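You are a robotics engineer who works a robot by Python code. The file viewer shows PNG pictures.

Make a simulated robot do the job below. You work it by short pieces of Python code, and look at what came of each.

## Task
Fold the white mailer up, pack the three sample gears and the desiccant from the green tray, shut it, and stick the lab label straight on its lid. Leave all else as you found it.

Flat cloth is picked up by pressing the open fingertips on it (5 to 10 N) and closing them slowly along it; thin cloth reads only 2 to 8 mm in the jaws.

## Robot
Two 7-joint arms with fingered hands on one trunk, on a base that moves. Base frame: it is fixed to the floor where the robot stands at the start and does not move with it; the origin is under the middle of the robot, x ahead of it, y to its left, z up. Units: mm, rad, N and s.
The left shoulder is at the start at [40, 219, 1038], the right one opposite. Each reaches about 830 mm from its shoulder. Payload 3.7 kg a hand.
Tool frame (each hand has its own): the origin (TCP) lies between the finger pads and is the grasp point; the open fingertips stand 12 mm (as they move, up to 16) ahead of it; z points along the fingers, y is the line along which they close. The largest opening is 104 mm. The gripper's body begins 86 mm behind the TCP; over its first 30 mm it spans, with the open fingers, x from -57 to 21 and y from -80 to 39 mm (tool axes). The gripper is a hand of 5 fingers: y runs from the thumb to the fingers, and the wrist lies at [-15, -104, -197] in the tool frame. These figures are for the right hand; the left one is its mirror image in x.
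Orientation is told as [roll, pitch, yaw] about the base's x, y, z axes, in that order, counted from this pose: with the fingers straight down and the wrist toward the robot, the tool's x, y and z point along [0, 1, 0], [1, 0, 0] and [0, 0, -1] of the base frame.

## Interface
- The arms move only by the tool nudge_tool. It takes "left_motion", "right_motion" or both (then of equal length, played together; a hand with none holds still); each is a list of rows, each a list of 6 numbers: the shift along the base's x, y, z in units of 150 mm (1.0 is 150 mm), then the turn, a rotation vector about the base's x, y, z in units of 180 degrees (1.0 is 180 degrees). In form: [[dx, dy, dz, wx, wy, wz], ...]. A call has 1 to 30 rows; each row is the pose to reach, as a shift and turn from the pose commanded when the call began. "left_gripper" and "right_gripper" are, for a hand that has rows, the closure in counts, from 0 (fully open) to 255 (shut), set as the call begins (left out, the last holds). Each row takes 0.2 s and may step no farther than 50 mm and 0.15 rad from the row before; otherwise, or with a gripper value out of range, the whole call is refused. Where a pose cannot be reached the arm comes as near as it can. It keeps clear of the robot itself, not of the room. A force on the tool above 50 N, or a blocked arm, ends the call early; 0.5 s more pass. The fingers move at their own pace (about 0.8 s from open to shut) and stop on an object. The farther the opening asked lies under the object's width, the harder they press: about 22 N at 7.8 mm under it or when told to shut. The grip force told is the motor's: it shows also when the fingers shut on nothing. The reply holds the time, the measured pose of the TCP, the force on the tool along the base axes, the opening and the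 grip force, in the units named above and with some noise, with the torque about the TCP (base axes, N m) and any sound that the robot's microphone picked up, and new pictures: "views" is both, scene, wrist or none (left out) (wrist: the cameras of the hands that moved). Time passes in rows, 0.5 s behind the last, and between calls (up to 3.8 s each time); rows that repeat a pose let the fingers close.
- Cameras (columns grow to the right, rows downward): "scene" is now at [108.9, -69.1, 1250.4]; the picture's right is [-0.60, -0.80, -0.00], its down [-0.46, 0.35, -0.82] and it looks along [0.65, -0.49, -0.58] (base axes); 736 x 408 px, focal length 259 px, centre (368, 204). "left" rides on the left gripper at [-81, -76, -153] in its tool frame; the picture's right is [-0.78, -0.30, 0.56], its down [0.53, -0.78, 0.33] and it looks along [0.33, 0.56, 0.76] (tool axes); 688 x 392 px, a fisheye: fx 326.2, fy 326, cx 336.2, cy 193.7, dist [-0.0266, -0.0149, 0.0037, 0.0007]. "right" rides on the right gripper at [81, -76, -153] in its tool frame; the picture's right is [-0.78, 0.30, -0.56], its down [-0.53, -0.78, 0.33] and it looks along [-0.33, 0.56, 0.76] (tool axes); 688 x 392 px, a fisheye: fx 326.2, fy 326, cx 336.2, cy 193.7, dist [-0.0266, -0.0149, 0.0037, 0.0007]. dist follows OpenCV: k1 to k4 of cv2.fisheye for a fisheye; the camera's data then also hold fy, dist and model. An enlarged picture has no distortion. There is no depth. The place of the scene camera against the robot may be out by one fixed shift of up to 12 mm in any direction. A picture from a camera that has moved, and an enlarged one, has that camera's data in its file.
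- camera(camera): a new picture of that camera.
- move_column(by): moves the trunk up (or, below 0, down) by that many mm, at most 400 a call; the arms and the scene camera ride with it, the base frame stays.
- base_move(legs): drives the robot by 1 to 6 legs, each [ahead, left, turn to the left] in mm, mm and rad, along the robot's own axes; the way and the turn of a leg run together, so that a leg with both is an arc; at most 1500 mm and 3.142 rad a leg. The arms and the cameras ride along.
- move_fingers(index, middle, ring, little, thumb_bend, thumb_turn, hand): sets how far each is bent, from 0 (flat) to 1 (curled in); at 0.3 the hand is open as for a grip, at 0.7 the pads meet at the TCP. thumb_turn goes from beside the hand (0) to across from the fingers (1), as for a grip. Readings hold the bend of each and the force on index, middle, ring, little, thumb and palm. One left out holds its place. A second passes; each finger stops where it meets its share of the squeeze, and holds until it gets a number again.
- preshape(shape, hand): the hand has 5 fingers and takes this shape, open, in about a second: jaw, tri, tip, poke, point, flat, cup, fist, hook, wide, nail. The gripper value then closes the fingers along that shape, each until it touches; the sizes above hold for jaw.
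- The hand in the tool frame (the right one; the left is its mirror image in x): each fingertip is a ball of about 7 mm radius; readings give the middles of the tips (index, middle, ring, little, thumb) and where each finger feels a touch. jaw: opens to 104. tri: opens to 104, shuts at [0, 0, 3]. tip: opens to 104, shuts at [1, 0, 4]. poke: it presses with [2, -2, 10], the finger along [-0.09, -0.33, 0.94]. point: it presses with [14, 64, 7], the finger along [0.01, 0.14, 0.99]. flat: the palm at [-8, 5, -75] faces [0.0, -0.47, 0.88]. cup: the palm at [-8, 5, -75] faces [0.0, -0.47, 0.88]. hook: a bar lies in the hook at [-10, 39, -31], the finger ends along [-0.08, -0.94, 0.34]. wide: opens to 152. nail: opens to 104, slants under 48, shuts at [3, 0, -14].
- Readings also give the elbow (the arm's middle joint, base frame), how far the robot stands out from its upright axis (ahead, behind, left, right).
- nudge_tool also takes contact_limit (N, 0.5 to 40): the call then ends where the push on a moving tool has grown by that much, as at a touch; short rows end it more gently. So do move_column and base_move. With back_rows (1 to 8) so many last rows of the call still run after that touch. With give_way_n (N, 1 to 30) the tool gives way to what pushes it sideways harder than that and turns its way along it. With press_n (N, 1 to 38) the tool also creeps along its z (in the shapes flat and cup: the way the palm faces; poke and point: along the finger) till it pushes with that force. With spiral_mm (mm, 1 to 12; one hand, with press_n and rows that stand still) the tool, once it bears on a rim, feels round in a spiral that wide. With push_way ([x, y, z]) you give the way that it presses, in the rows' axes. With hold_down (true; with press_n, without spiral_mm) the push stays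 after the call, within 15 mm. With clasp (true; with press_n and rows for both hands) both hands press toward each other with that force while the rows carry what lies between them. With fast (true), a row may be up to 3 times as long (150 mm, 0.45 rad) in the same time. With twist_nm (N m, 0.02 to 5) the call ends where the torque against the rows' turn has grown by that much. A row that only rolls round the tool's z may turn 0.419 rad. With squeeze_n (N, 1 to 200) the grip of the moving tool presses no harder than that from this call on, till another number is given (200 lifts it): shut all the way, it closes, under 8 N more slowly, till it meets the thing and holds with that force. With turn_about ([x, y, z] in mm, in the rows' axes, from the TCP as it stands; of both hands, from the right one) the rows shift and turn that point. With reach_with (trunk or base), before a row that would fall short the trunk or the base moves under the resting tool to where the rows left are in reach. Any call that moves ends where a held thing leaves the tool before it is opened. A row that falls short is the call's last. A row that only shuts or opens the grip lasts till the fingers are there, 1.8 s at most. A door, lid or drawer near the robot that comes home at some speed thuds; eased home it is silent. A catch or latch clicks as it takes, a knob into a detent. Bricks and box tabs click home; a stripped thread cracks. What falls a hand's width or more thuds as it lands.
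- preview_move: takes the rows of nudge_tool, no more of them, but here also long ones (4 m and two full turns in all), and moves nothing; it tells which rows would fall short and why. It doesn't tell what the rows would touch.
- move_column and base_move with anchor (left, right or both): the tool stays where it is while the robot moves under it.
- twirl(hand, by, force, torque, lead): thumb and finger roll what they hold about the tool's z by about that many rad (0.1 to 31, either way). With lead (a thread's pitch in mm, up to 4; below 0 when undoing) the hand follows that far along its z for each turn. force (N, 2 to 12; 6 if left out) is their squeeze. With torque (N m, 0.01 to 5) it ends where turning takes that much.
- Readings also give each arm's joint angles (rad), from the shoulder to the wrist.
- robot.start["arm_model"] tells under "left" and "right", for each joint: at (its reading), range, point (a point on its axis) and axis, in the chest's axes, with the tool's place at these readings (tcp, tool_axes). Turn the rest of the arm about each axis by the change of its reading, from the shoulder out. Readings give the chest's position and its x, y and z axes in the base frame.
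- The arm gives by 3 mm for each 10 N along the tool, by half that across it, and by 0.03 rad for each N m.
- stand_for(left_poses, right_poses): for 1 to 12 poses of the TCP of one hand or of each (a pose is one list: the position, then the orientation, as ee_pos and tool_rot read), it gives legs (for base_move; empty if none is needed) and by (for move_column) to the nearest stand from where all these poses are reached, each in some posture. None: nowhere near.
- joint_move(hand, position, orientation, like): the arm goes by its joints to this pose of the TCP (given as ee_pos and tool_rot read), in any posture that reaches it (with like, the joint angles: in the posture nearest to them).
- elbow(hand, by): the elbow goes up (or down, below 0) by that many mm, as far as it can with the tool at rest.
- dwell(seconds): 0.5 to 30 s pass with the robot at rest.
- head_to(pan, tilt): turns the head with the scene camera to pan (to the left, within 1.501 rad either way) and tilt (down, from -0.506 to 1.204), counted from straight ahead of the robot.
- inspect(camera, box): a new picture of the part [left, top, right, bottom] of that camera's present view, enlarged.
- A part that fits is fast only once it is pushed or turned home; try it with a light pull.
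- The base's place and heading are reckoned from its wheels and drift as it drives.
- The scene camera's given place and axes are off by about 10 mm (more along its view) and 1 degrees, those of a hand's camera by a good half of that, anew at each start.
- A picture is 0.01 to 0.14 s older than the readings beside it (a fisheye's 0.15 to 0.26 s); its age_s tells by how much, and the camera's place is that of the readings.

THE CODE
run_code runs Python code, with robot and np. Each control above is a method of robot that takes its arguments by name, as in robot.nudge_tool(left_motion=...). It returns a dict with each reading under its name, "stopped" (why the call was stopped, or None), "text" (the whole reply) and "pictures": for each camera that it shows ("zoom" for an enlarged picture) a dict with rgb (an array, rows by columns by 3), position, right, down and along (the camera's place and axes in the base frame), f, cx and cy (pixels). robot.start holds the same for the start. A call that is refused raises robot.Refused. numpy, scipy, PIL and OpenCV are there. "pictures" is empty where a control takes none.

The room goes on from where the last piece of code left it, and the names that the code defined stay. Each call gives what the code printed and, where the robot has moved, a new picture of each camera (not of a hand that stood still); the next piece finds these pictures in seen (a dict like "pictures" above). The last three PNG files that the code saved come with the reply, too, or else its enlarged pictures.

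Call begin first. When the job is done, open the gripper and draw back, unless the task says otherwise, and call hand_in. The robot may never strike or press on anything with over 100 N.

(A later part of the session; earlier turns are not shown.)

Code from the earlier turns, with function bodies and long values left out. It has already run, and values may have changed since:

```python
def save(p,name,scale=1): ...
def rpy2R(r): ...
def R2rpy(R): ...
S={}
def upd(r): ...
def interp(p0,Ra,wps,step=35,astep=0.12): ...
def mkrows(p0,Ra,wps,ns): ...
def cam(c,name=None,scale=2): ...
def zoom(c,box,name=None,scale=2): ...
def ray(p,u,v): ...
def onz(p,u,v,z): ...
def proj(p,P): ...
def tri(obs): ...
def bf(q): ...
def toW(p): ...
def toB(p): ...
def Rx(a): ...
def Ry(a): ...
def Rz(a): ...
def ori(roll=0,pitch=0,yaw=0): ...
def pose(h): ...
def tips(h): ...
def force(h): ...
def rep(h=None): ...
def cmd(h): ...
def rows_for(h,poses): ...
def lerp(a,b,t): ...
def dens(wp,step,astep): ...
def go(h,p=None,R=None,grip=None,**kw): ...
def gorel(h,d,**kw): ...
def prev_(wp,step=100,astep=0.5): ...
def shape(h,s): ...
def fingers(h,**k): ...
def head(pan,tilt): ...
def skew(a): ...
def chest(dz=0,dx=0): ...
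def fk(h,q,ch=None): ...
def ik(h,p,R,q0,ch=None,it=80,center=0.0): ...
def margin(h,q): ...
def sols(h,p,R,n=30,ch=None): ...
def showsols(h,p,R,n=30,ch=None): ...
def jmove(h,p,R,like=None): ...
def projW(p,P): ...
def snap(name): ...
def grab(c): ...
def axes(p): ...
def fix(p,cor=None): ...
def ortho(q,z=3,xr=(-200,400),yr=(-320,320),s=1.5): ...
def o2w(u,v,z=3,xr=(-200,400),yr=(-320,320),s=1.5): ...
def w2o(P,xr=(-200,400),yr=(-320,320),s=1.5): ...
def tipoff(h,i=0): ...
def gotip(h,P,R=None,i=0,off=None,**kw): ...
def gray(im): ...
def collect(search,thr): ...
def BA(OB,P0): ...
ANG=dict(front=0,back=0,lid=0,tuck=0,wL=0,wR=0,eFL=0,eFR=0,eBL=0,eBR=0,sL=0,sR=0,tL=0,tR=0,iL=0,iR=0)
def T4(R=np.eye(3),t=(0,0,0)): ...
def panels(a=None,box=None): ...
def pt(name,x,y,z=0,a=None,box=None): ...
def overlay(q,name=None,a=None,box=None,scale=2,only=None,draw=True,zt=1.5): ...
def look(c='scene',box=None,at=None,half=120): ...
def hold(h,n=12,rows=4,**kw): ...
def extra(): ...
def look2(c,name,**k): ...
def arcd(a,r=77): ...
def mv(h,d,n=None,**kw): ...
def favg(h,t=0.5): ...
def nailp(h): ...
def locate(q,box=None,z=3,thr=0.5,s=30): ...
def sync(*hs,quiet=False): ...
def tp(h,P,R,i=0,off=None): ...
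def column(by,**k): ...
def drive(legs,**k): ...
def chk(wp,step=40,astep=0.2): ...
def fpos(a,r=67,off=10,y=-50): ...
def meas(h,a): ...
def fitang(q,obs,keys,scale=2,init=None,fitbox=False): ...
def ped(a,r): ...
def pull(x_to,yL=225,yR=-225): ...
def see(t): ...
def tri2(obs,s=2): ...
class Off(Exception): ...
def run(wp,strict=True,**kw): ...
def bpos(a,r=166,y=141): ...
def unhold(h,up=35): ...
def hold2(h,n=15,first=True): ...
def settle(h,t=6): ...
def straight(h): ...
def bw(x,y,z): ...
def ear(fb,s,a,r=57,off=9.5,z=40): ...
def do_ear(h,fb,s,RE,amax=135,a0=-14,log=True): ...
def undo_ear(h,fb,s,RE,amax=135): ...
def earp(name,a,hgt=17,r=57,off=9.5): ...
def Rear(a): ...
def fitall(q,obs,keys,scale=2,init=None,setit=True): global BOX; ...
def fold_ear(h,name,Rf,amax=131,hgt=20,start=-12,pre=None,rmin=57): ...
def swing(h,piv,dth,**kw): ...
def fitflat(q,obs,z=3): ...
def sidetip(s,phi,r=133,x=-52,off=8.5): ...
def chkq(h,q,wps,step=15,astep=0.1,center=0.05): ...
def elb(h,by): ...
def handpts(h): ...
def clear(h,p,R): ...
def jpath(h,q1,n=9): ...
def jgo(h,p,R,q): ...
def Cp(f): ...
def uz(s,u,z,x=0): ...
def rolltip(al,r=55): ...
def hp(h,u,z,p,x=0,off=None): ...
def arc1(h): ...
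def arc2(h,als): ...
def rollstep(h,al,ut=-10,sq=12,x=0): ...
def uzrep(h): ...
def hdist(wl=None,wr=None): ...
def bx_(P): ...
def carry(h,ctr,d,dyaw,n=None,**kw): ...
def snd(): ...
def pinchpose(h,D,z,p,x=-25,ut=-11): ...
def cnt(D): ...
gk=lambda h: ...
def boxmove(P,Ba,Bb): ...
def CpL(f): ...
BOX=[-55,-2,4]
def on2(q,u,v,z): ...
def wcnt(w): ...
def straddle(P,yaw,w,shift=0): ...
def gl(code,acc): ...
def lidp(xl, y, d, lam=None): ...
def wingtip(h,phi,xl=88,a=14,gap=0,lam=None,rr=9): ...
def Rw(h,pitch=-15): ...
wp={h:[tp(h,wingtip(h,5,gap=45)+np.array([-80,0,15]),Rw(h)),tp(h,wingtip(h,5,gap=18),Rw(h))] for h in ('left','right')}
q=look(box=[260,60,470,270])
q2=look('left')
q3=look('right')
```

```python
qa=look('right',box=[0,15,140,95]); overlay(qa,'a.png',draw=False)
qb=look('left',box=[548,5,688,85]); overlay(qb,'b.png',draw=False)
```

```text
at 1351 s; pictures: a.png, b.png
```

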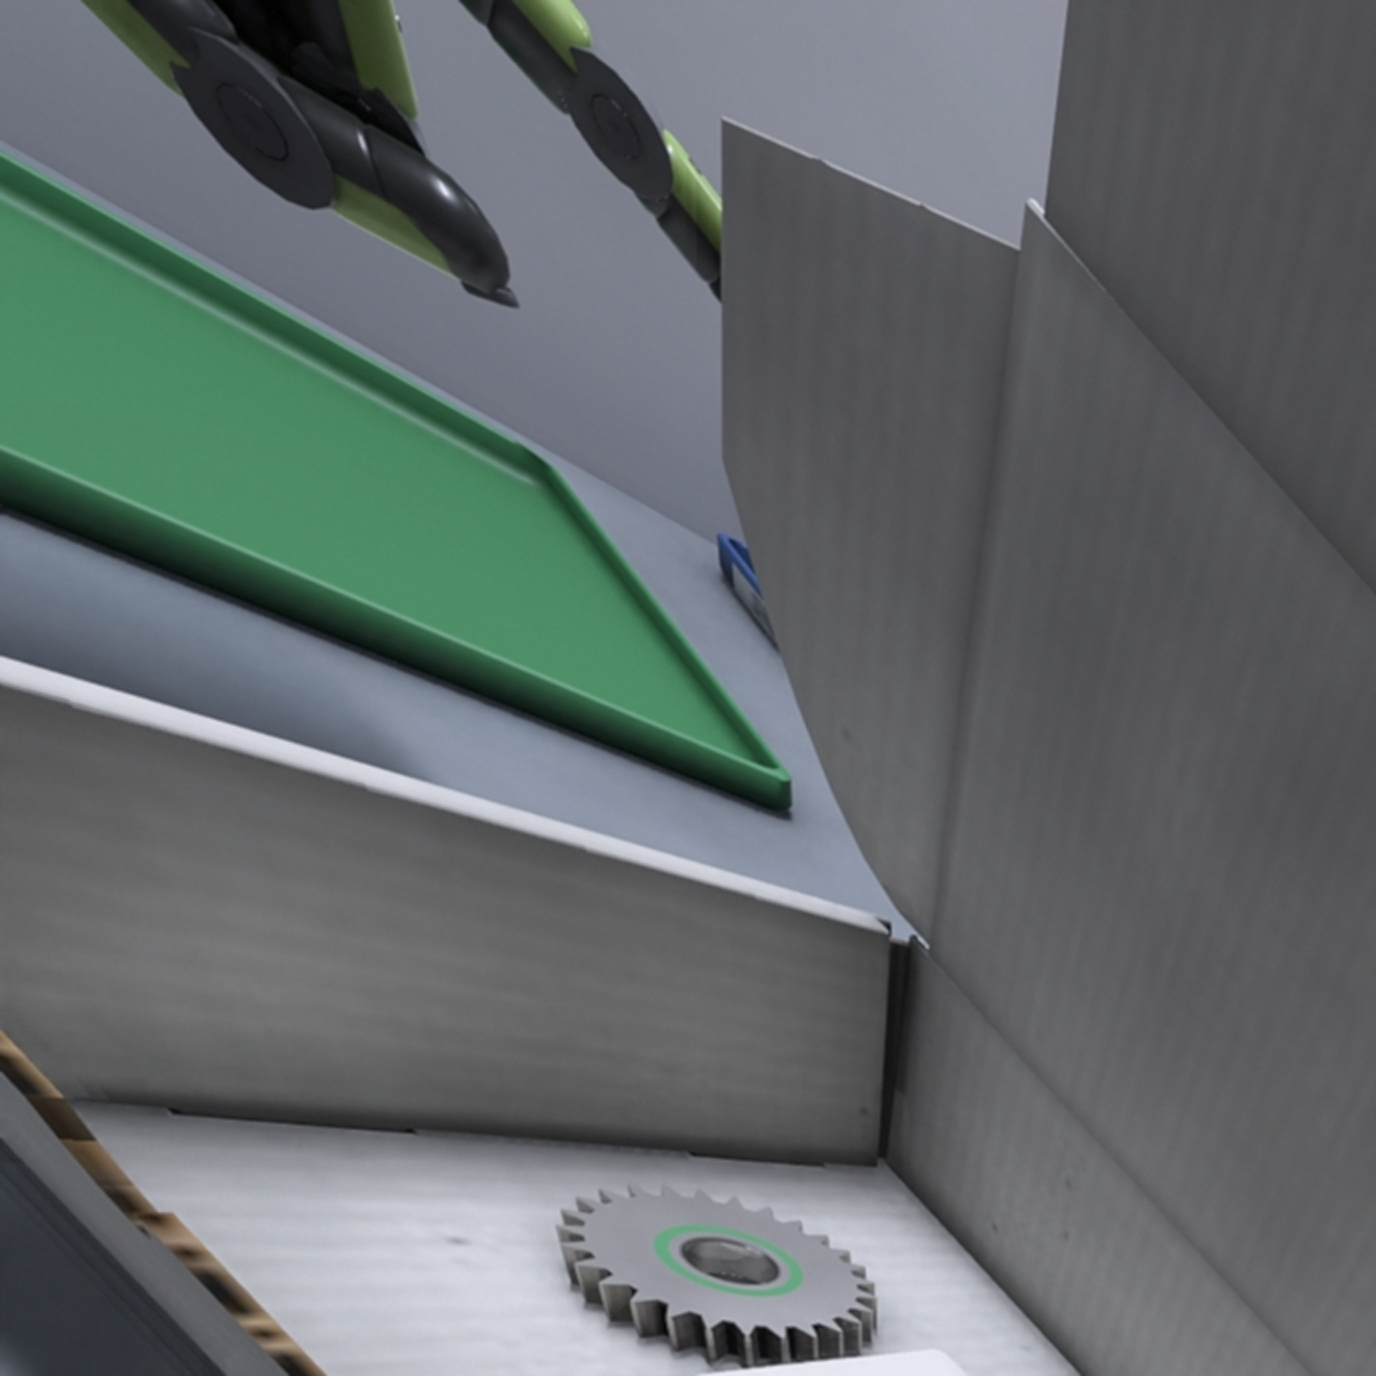

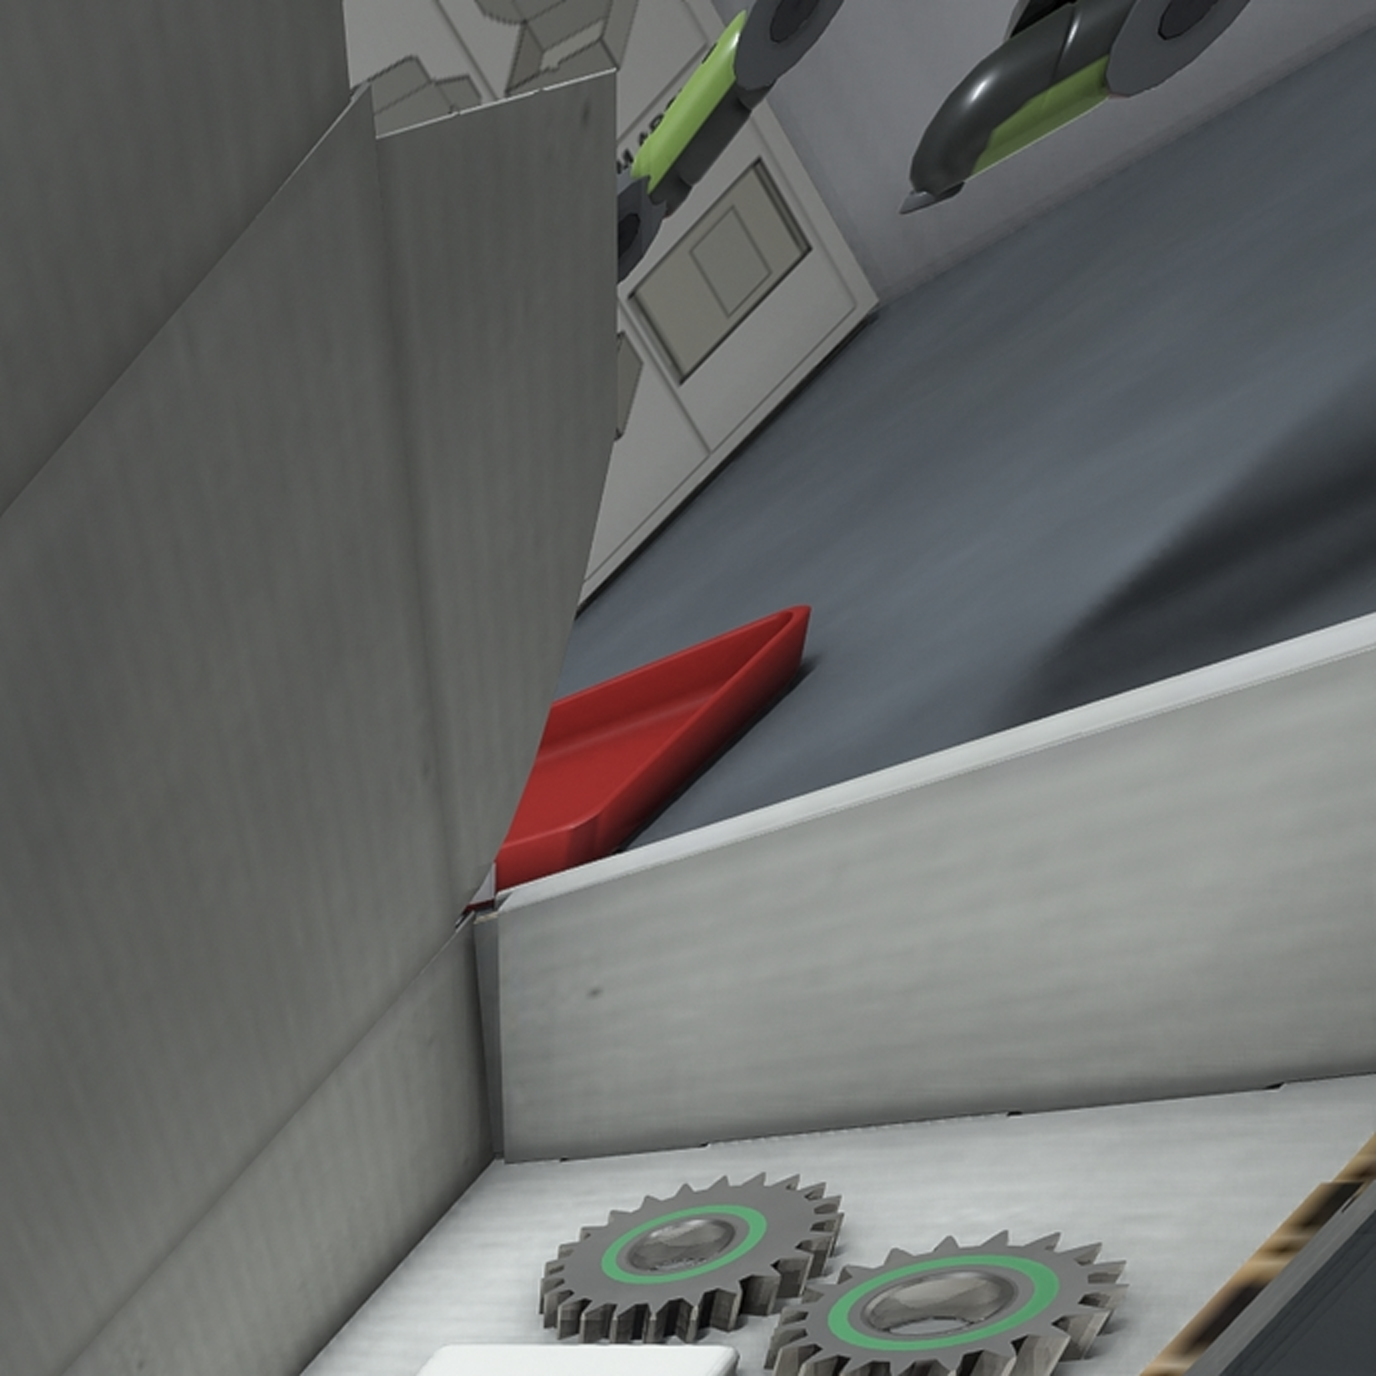

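```python
HS=('left','right')
def wings(p0,p1,st=5,**k):
    n=max(1,int(round(abs(p1-p0)/st)))
    ph=np.linspace(p0,p1,n+1)[1:]
    return run({h:[tp(h,wingtip(h,p_,**k),Rw(h)) for p_ in ph] for h in HS},step=8)
run({'left':[tp('left',wingtip('left',8,gap=1),Rw('left'))],'right':[tp('right',wingtip('right',4,gap=1),Rw('right'))]},step=5)
wings(6,36,4)
print(favg('left'),favg('right'))
q=look(box=[260,60,470,270]); overlay(q,'a.png',a={**ANG,'wL':36,'wR':36},only=['wL','wR','lid','sL','sR'])
q2=look('left'); overlay(q2,'b.png',draw=False)
q3=look('right'); overlay(q3,'c.png',draw=False)
```

```text
L p [-43.  222.6 115.5] rpy [  0.  -15.  -15.8] F [-0.1 -0.1  1.1] idx [ 37.2 187.9 163. ] thb [-25.7 199.3 149.6] w 50.0 ff [0.1, 0.0, 0.1, 0.0, 0.1, 0.1] elb [-391.  483.  231.]
R p [  12.  -217.6  115.5] rpy [  0.1 -15.   28.6] F [ 0.2 -0.1 -0.3] idx [  81.9 -166.1  165.3] thb [  23.6 -191.   149.3] w 50.7 ff [0.0, 0.0, 0.1, 0.1, 0.1, 0.0] elb [-365. -460.  263.]
L p [-72.4 207.  120.5] rpy [ -0.3 -15.1 -15.3] F [-1.   2.9 -0.3] idx [  8.  170.2 171.3] thb [-54.9 184.  154.7] w 51.7 ff [2.4, 0.0, 0.1, 0.1, 0.1, 0.0] elb [-400.  488.  231.]
R p [ -24.1 -211.4  120.6] rpy [  0.7 -15.1  27.6] F [ 1.2 -4.5 -0.3] idx [  46.  -159.7  169. ] thb [ -12.  -185.2  154.6] w 50.5 ff [4.0, 0.0, 0.0, 0.0, 0.0, 0.0] elb [-391. -476.  266.]
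  >> left_touch: [[-19.4, 83.2, -39.7], -, -, -, -]
  >> right_touch: [[18.9, 87.0, -30.0], -, -, -, -]
[-0.191  1.834 -0.4  ] [ 0.601 -4.398  0.5  ]
at 1360 s; pictures: scene, right, left, a.png, b.png, c.png
```

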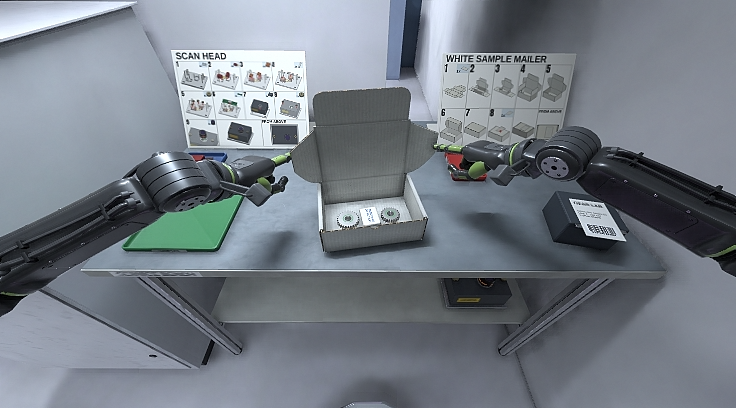

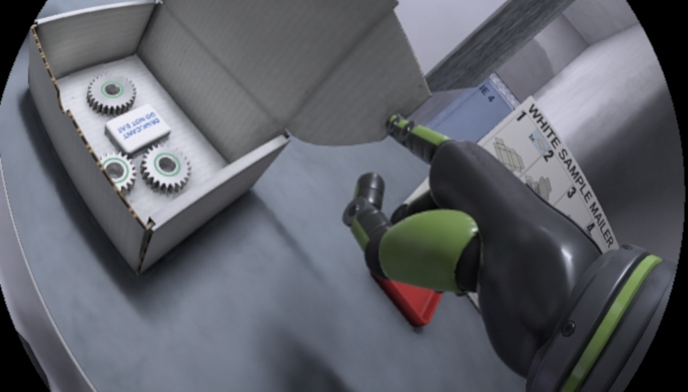

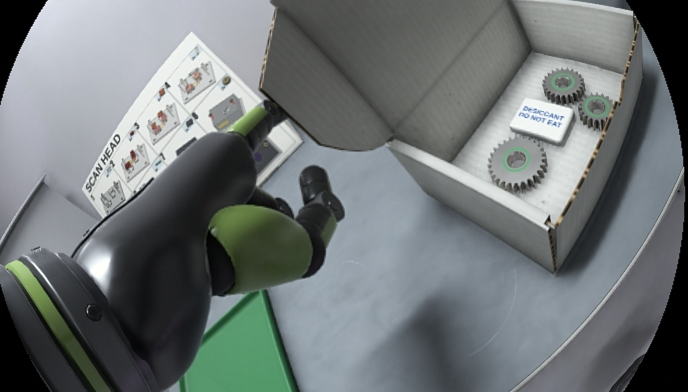

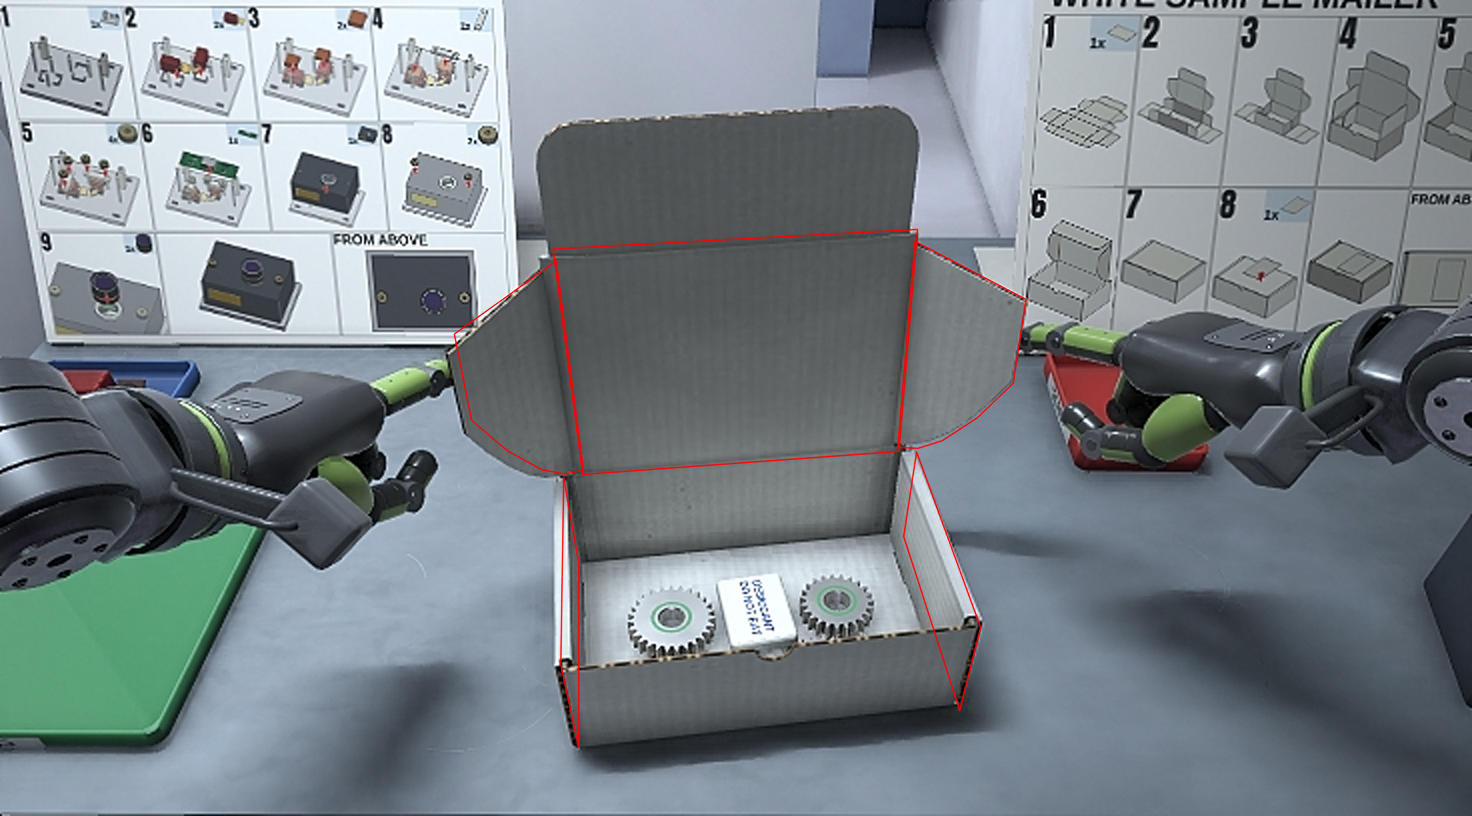

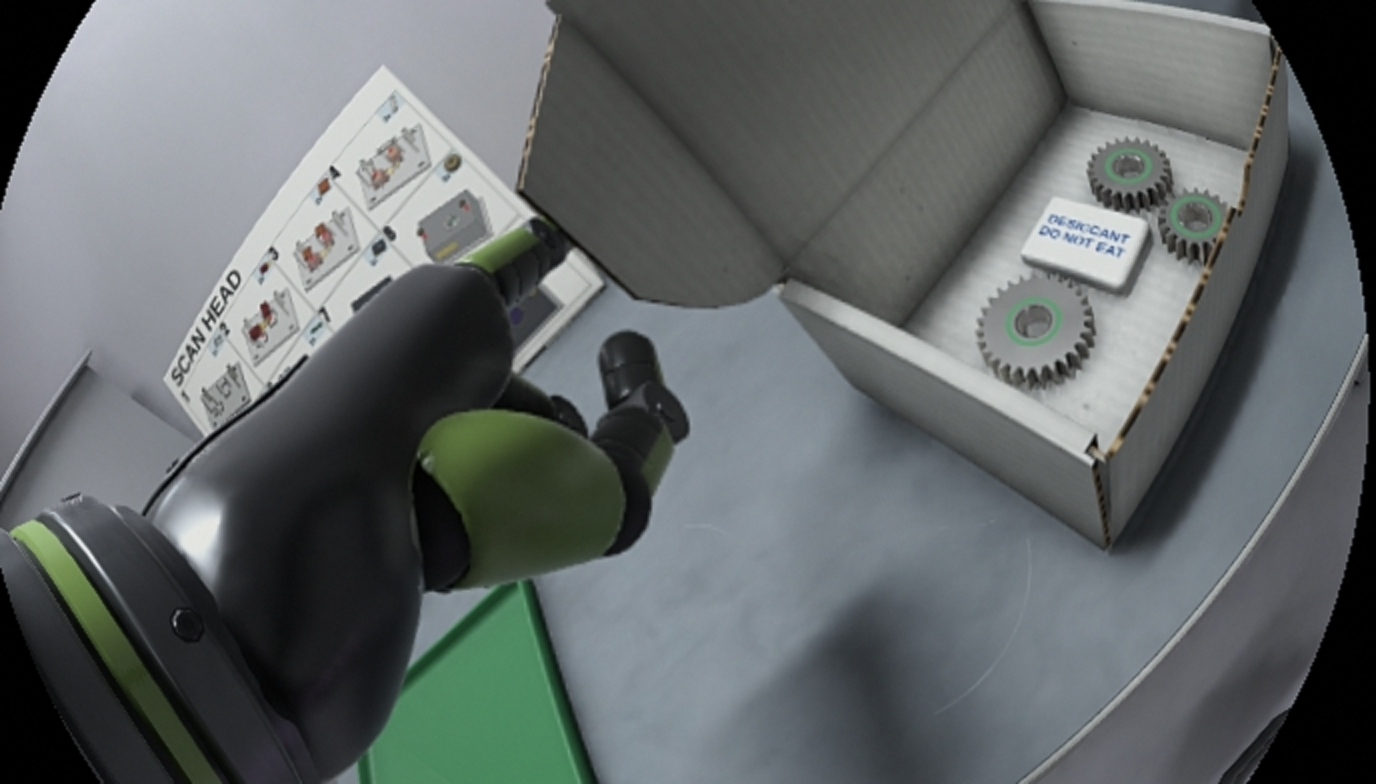

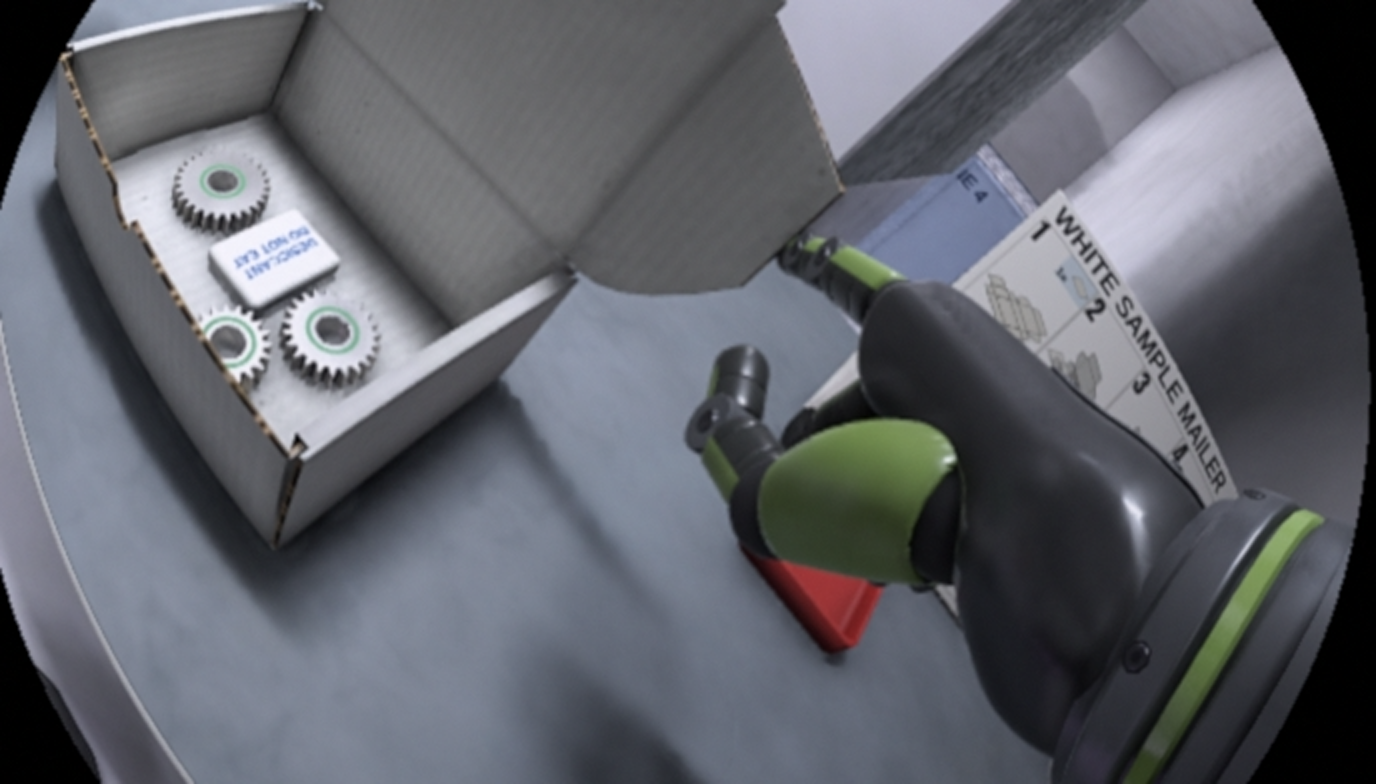

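```python
ph=np.linspace(36,72,10)[1:]
run({'left':[tp('left',wingtip('left',p_),Rw('left')) for p_ in ph],'right':[tp('right',wingtip('right',p_,a=14+min(3,(p_-36)/3)),Rw('right')) for p_ in ph]},step=8)
q=look(box=[260,60,470,270]); overlay(q,'a.png',a={**ANG,'wL':72,'wR':72},only=['wL','wR','lid','sL','sR'])
```

```text
L p [-93.2 175.8 124.9] rpy [ -0.1 -14.9 -15.4] F [-0.2  2.3 -0.9] idx [-14.8 136.7 170.9] thb [-75.7 152.7 159. ] w 48.5 ff [2.6, 0.0, 0.1, 0.1, 0.1, 0.0] elb [-384.  477.  223.]
R p [ -50.7 -179.7  122.3] rpy [  0.3 -15.   28.4] F [-0.  -1.1 -0.1] idx [  19.5 -128.1  170.9] thb [ -39.  -153.2  156.2] w 50.9 ff [0.1, 0.0, 0.0, 0.1, 0.0, 0.0] elb [-386. -477.  262.]
  >> left_touch: [[-21.6, 96.7, -22.6], -, -, -, -]
at 1362 s; pictures: scene, right, left, a.png
```

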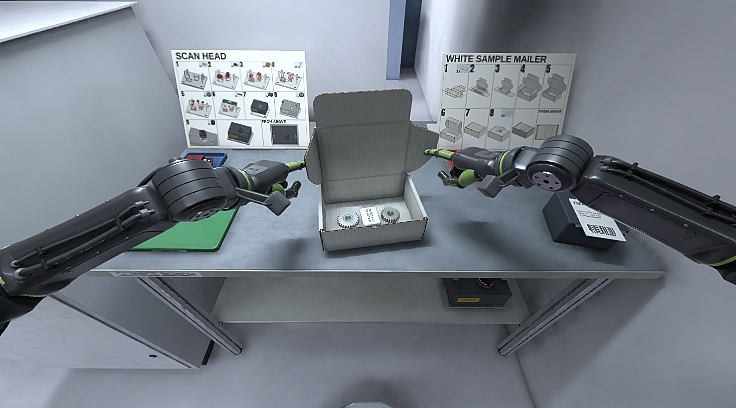

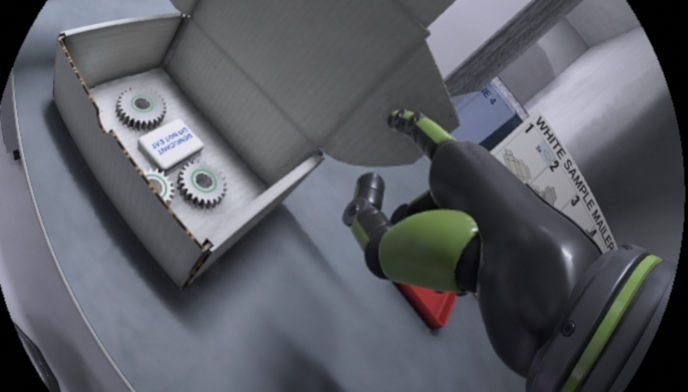

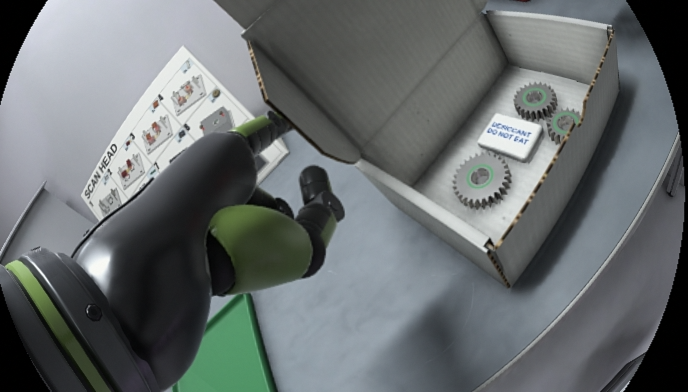

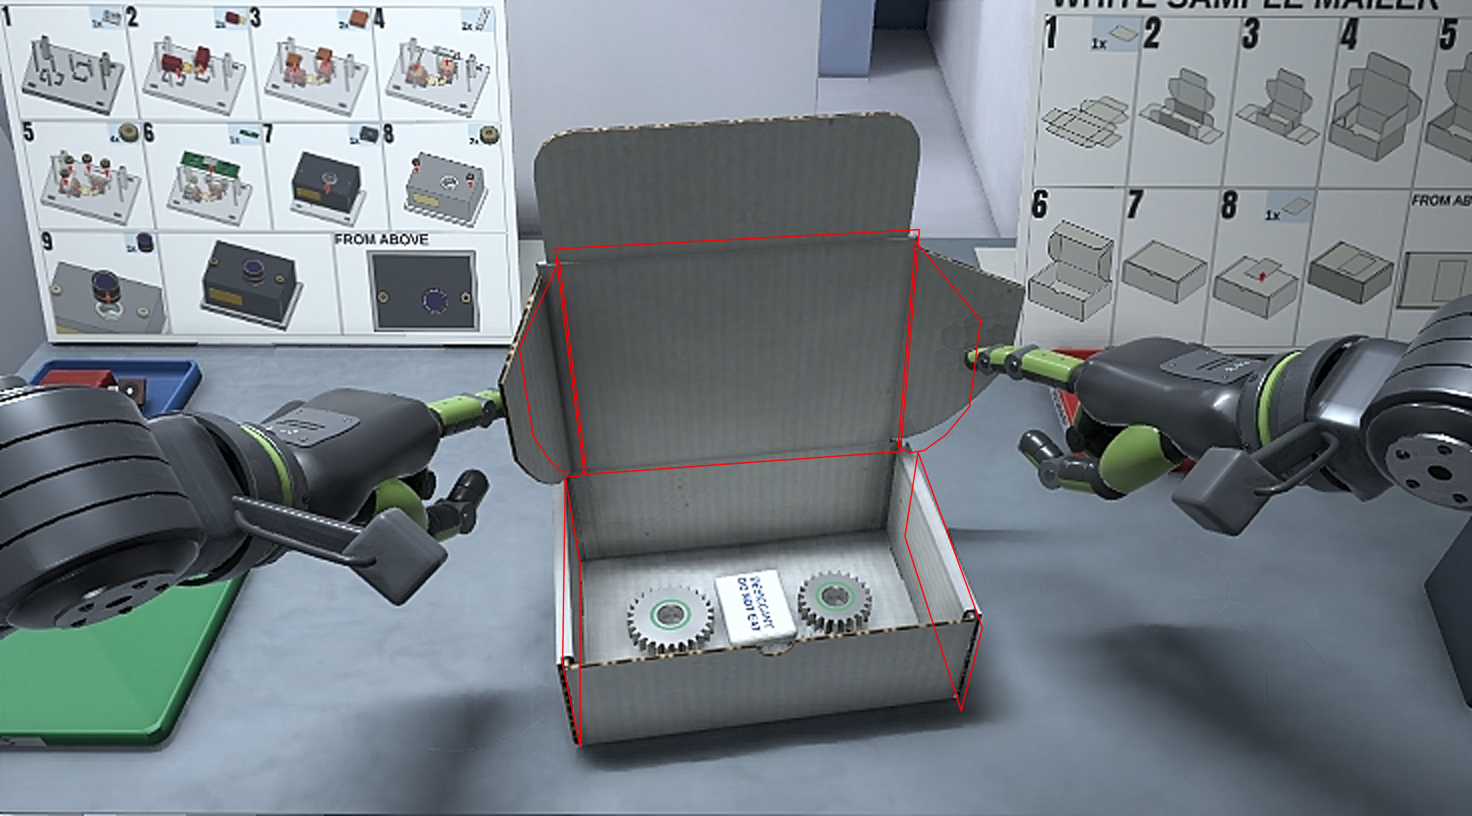

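```python
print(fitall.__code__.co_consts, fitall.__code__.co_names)
obs=[('sL',-77.5,0,579,746),('sR',-77.5,0,959,698),('sL',-77.5,79,556,664),('sR',-77.5,-79,979,615),('lid',149,105.5,541,263),('lid',149,-105.5,912,231),('wR',119,-70,1024,286),('wL',119,70,499,383),('tuck',72,0,728,120)]
print(fitall(q,obs,['lid','wL','wR','tuck'],init={'wL':70,'wR':20}))
print(BOX,ANG)
overlay(q,'a.png',only=['wL','wR','lid','sL','sR','tuck','back'])
```

```text
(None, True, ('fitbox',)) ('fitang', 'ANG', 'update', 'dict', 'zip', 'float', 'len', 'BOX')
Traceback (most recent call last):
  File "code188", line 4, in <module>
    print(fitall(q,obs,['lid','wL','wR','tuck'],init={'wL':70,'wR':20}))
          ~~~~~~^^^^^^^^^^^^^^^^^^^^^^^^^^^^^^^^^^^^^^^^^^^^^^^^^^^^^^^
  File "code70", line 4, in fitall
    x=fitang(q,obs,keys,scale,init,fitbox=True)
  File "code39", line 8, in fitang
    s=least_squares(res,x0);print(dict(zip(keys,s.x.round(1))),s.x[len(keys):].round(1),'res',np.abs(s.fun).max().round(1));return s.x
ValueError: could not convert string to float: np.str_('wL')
at 1362 s; pictures: none, as the robot has not moved
```

```python
fitall(q,obs,['lid','wL','wR','tuck'],init=[0,70,20,0])
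print(BOX,ANG)
overlay(q,'a.png',only=['wL','wR','lid','sL','sR','tuck','back'])
```

```text
{'lid': np.float64(3.3), 'wL': np.float64(67.8), 'wR': np.float64(11.7), 'tuck': np.float64(0.7)} [-42.9   4.6   8.8] res 2.5
[-42.897116068287104, 4.610126677339588, 8.818798645820646] {'front': 86.82946917452627, 'back': 85.40368250534496, 'lid': 3.2774314217206295, 'tuck': 0.6784145836422453, 'wL': 67.80456060493708, 'wR': 11.72343613345142, 'eFL': np.float64(90.46239284895903), 'eFR': 93, 'eBL': 91, 'eBR': 95, 'sL': 89.61740877556275, 'sR': 90.33406500354336, 'tL': 80, 'tR': 82, 'iL': 100, 'iR': 98}
at 1362 s; pictures: a.png
```

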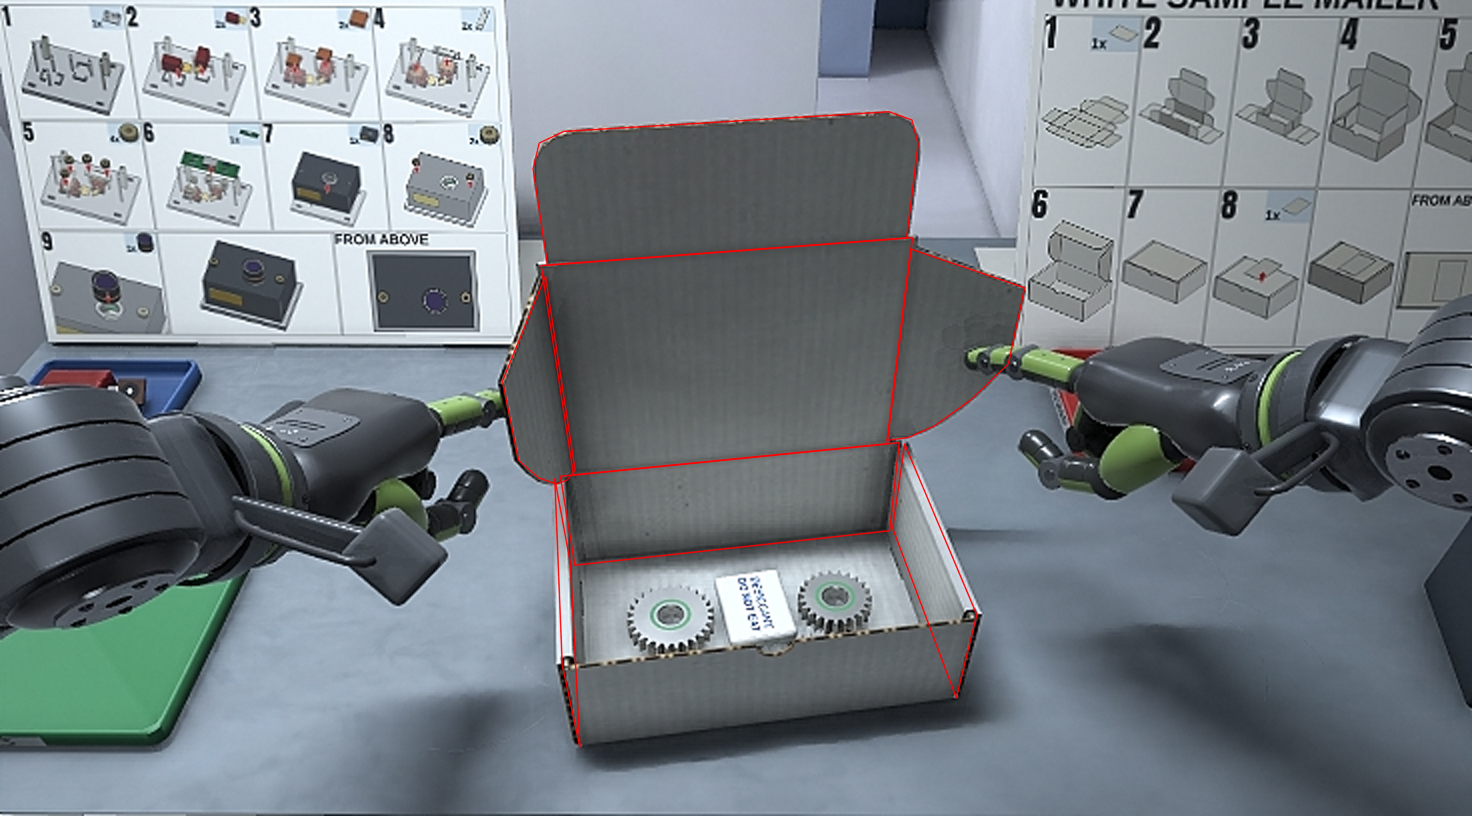

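```python
h='right'
t0=tips(h)[0]
wp={h:[tp(h,bw(35,-150,171),Rw(h)),tp(h,bw(45,-200,170),Rw(h)),tp(h,wingtip(h,12,a=26,gap=14),Rw(h))]}
print([bx_(wingtip(h,12,a=26,gap=g_)) for g_ in (14,0)])
run(wp,step=15)
run({h:[tp(h,wingtip(h,12,a=26,gap=0),Rw(h))]+[tp(h,wingtip(h,p_,a=26),Rw(h)) for p_ in np.linspace(16,44,8)]},step=5)
rep('left')
q=look(box=[260,60,470,270]); overlay(q,'a.png',a={**ANG,'wR':44},only=['wL','wR','lid','sL','sR'])
```

```text
[array([ 102.9  , -185.556,  166.309]), array([  97.657, -172.575,  166.43 ])]
R p [  20.2 -217.5  119.6] rpy [  0.1 -15.   31.1] F [ 0.4 -0.8 -0.1] idx [  87.9 -162.6  168.1] thb [  30.7 -190.3  153.4] w 50.9 ff [0.0, 0.1, 0.0, 0.1, 0.1, 0.0] elb [-359. -456.  264.]
  >> left_touch: [[-21.9, 94.5, -22.8], -, -, -, -]
R p [ -21.4 -195.3  121.3] rpy [  0.4 -15.   30.7] F [ 1.1 -1.2  0.5] idx [  47.6 -143.9  167.2] thb [ -10.8 -168.4  155.2] w 49.0 ff [1.8, 0.0, 0.1, 0.0, 0.0, 0.1] elb [-377. -469.  263.]
  >> left_touch: [[-14.7, 70.5, -52.4], -, -, -, -]
  >> right_touch: [[15.7, 74.0, -43.9], -, -, -, -]
L p [-93.2 175.7 124.8] rpy [  0.1 -15.  -15.6] F [-0.1  1.4 -0.2] idx [-11.5 147.6 174.9] thb [-75.8 152.4 158.9] w 51.5 ff [1.0, 0.0, 0.0, 0.1, 0.1, 0.0] elb [-386.  477.  225.]
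  >> left_touch: [[-14.7, 70.5, -52.4], -, -, -, -]
  >> right_touch: [[15.7, 74.0, -43.9], -, -, -, -]
at 1370 s; pictures: scene, right, a.png
```

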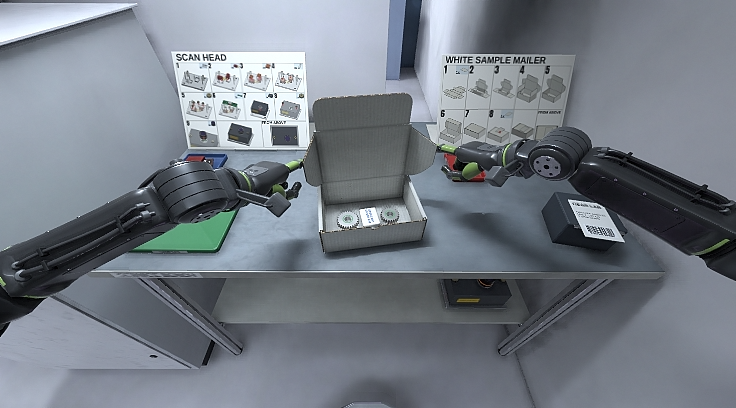

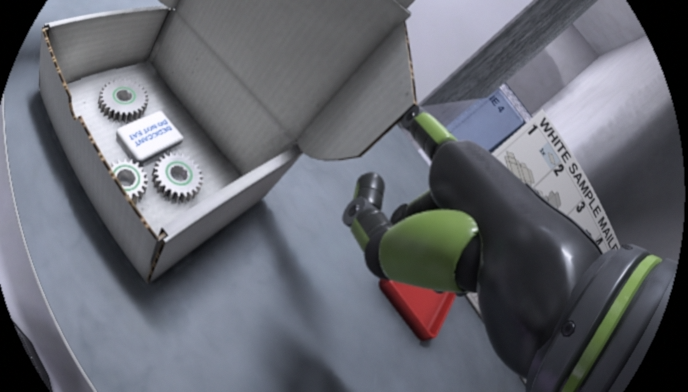

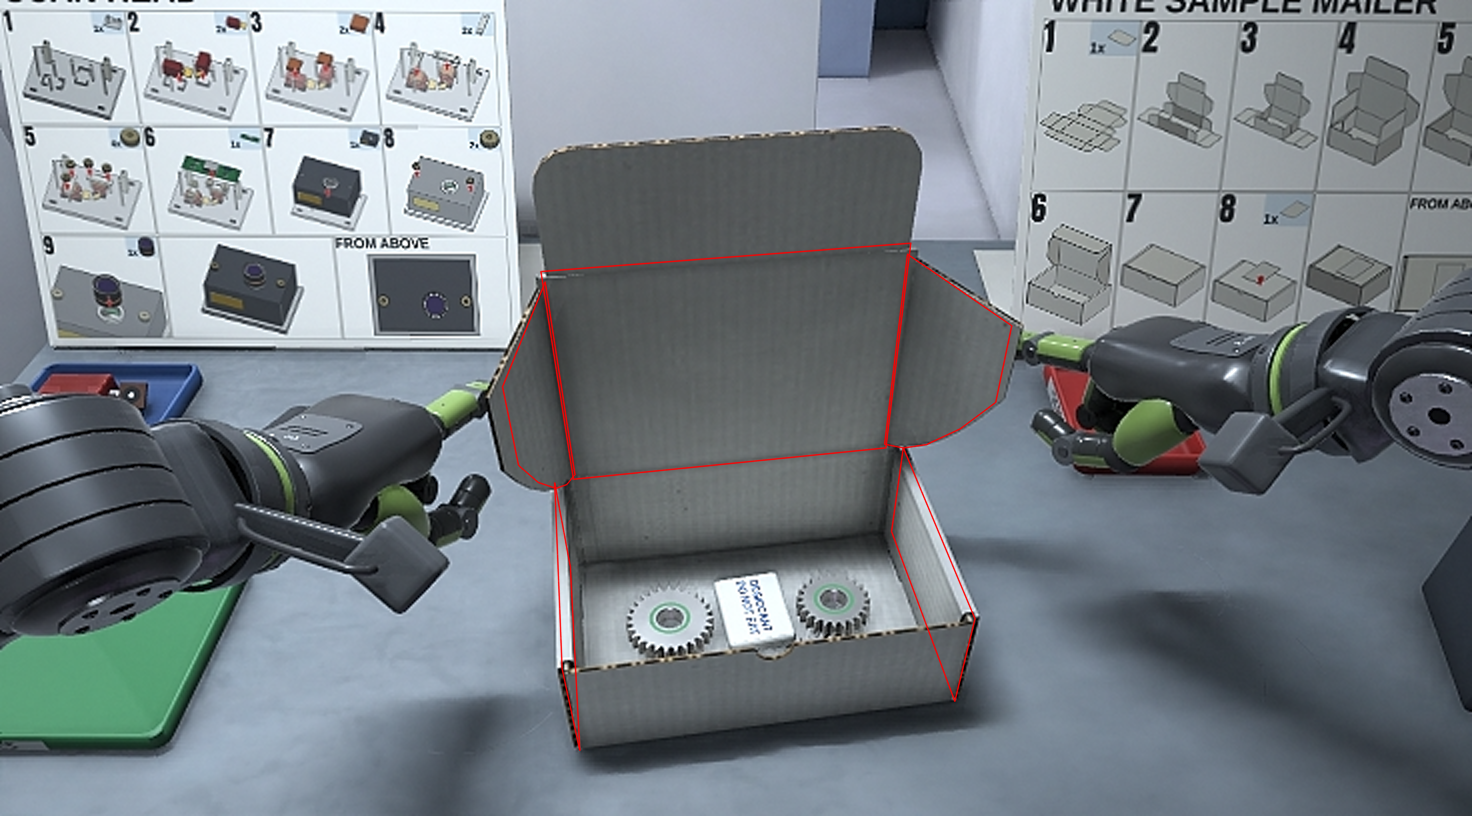

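```python
obs=[('sL',-77.5,0,580,749),('sR',-77.5,0,957,700),('sL',-77.5,79,557,669),('sR',-77.5,-79,977,618),('lid',149,105.5,541,272),('lid',149,-105.5,913,242),('wR',119,-70,1021,324),('wL',119,70,487,391),('tuck',72,0,728,136)]
fitall(q,obs,['lid','wL','wR','tuck'],init=[5,60,40,0])
print(tipoff('left'),tipoff('right'))
for h in HS: print(h,bx_(tips(h)[0]),[bx_(wingtip(h,ANG['wL' if h=='left' else 'wR'],a=a_)).round(1) for a_ in (20,30)])
```

```text
{'lid': np.float64(5.0), 'wL': np.float64(61.6), 'wR': np.float64(37.6), 'tuck': np.float64(3.8)} [-42.6   4.5   8.8] res 1.5
[ -5.   96.2 -26.2] [  9.2  94.6 -22.2]
left [ 52.659 136.731 174.932] [array([ 42.5, 139.6, 166.5]), array([ 51.8, 135.9, 166.6])]
right [  66.43  -160.407  167.221] [array([  61.4, -161.8,  166.6]), array([  70.6, -158.1,  166.7])]
at 1370 s; pictures: none, as the robot has not moved
```

```python
OFFS={'left':np.array([-10,96,-24.]),'right':np.array([10,96,-24.])}
N_=10
wp={'left':[tp('left',wingtip('left',p_,a=a_,lam=l_,xl=92),Rw('left'),off=OFFS['left']) for p_,a_,l_ in zip(np.linspace(62,80,N_),np.linspace(29,20,N_),np.linspace(0,3,N_))],
    'right':[tp('right',wingtip('right',p_,a=a_,lam=l_,xl=90),Rw('right'),off=OFFS['right']) for p_,a_,l_ in zip(np.linspace(42,80,N_),np.linspace(26,21,N_),np.linspace(0,3,N_))]}
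run(wp,step=8)
q=look(box=[260,60,470,270]); overlay(q,'a.png',a={**ANG,'wR':80,'wL':80},only=['wL','wR','lid','sL','sR'])
```

```text
L p [-102.6  163.   124.3] rpy [ -0.2 -15.1 -13.1] F [ 0.7  3.1 -1.2] idx [-22.7 129.9 169.2] thb [-84.3 140.6 158.5] w 48.4 ff [2.5, 0.0, 0.1, 0.0, 0.1, 0.0] elb [-376.  469.  218.]
R p [ -50.3 -167.2  124. ] rpy [  0.5 -14.8  30.6] F [ 0.2 -1.8 -0.4] idx [  17.3 -113.5  170.2] thb [ -39.5 -140.2  157.8] w 49.7 ff [2.6, 0.0, 0.0, 0.0, 0.0, 0.0] elb [-381. -466.  263.]
  >> left_touch: [[-19.2, 100.0, -21.1], -, -, -, -]
  >> right_touch: [[16.5, 95.2, -21.6], -, -, -, -]
at 1376 s; pictures: scene, right, left, a.png
```

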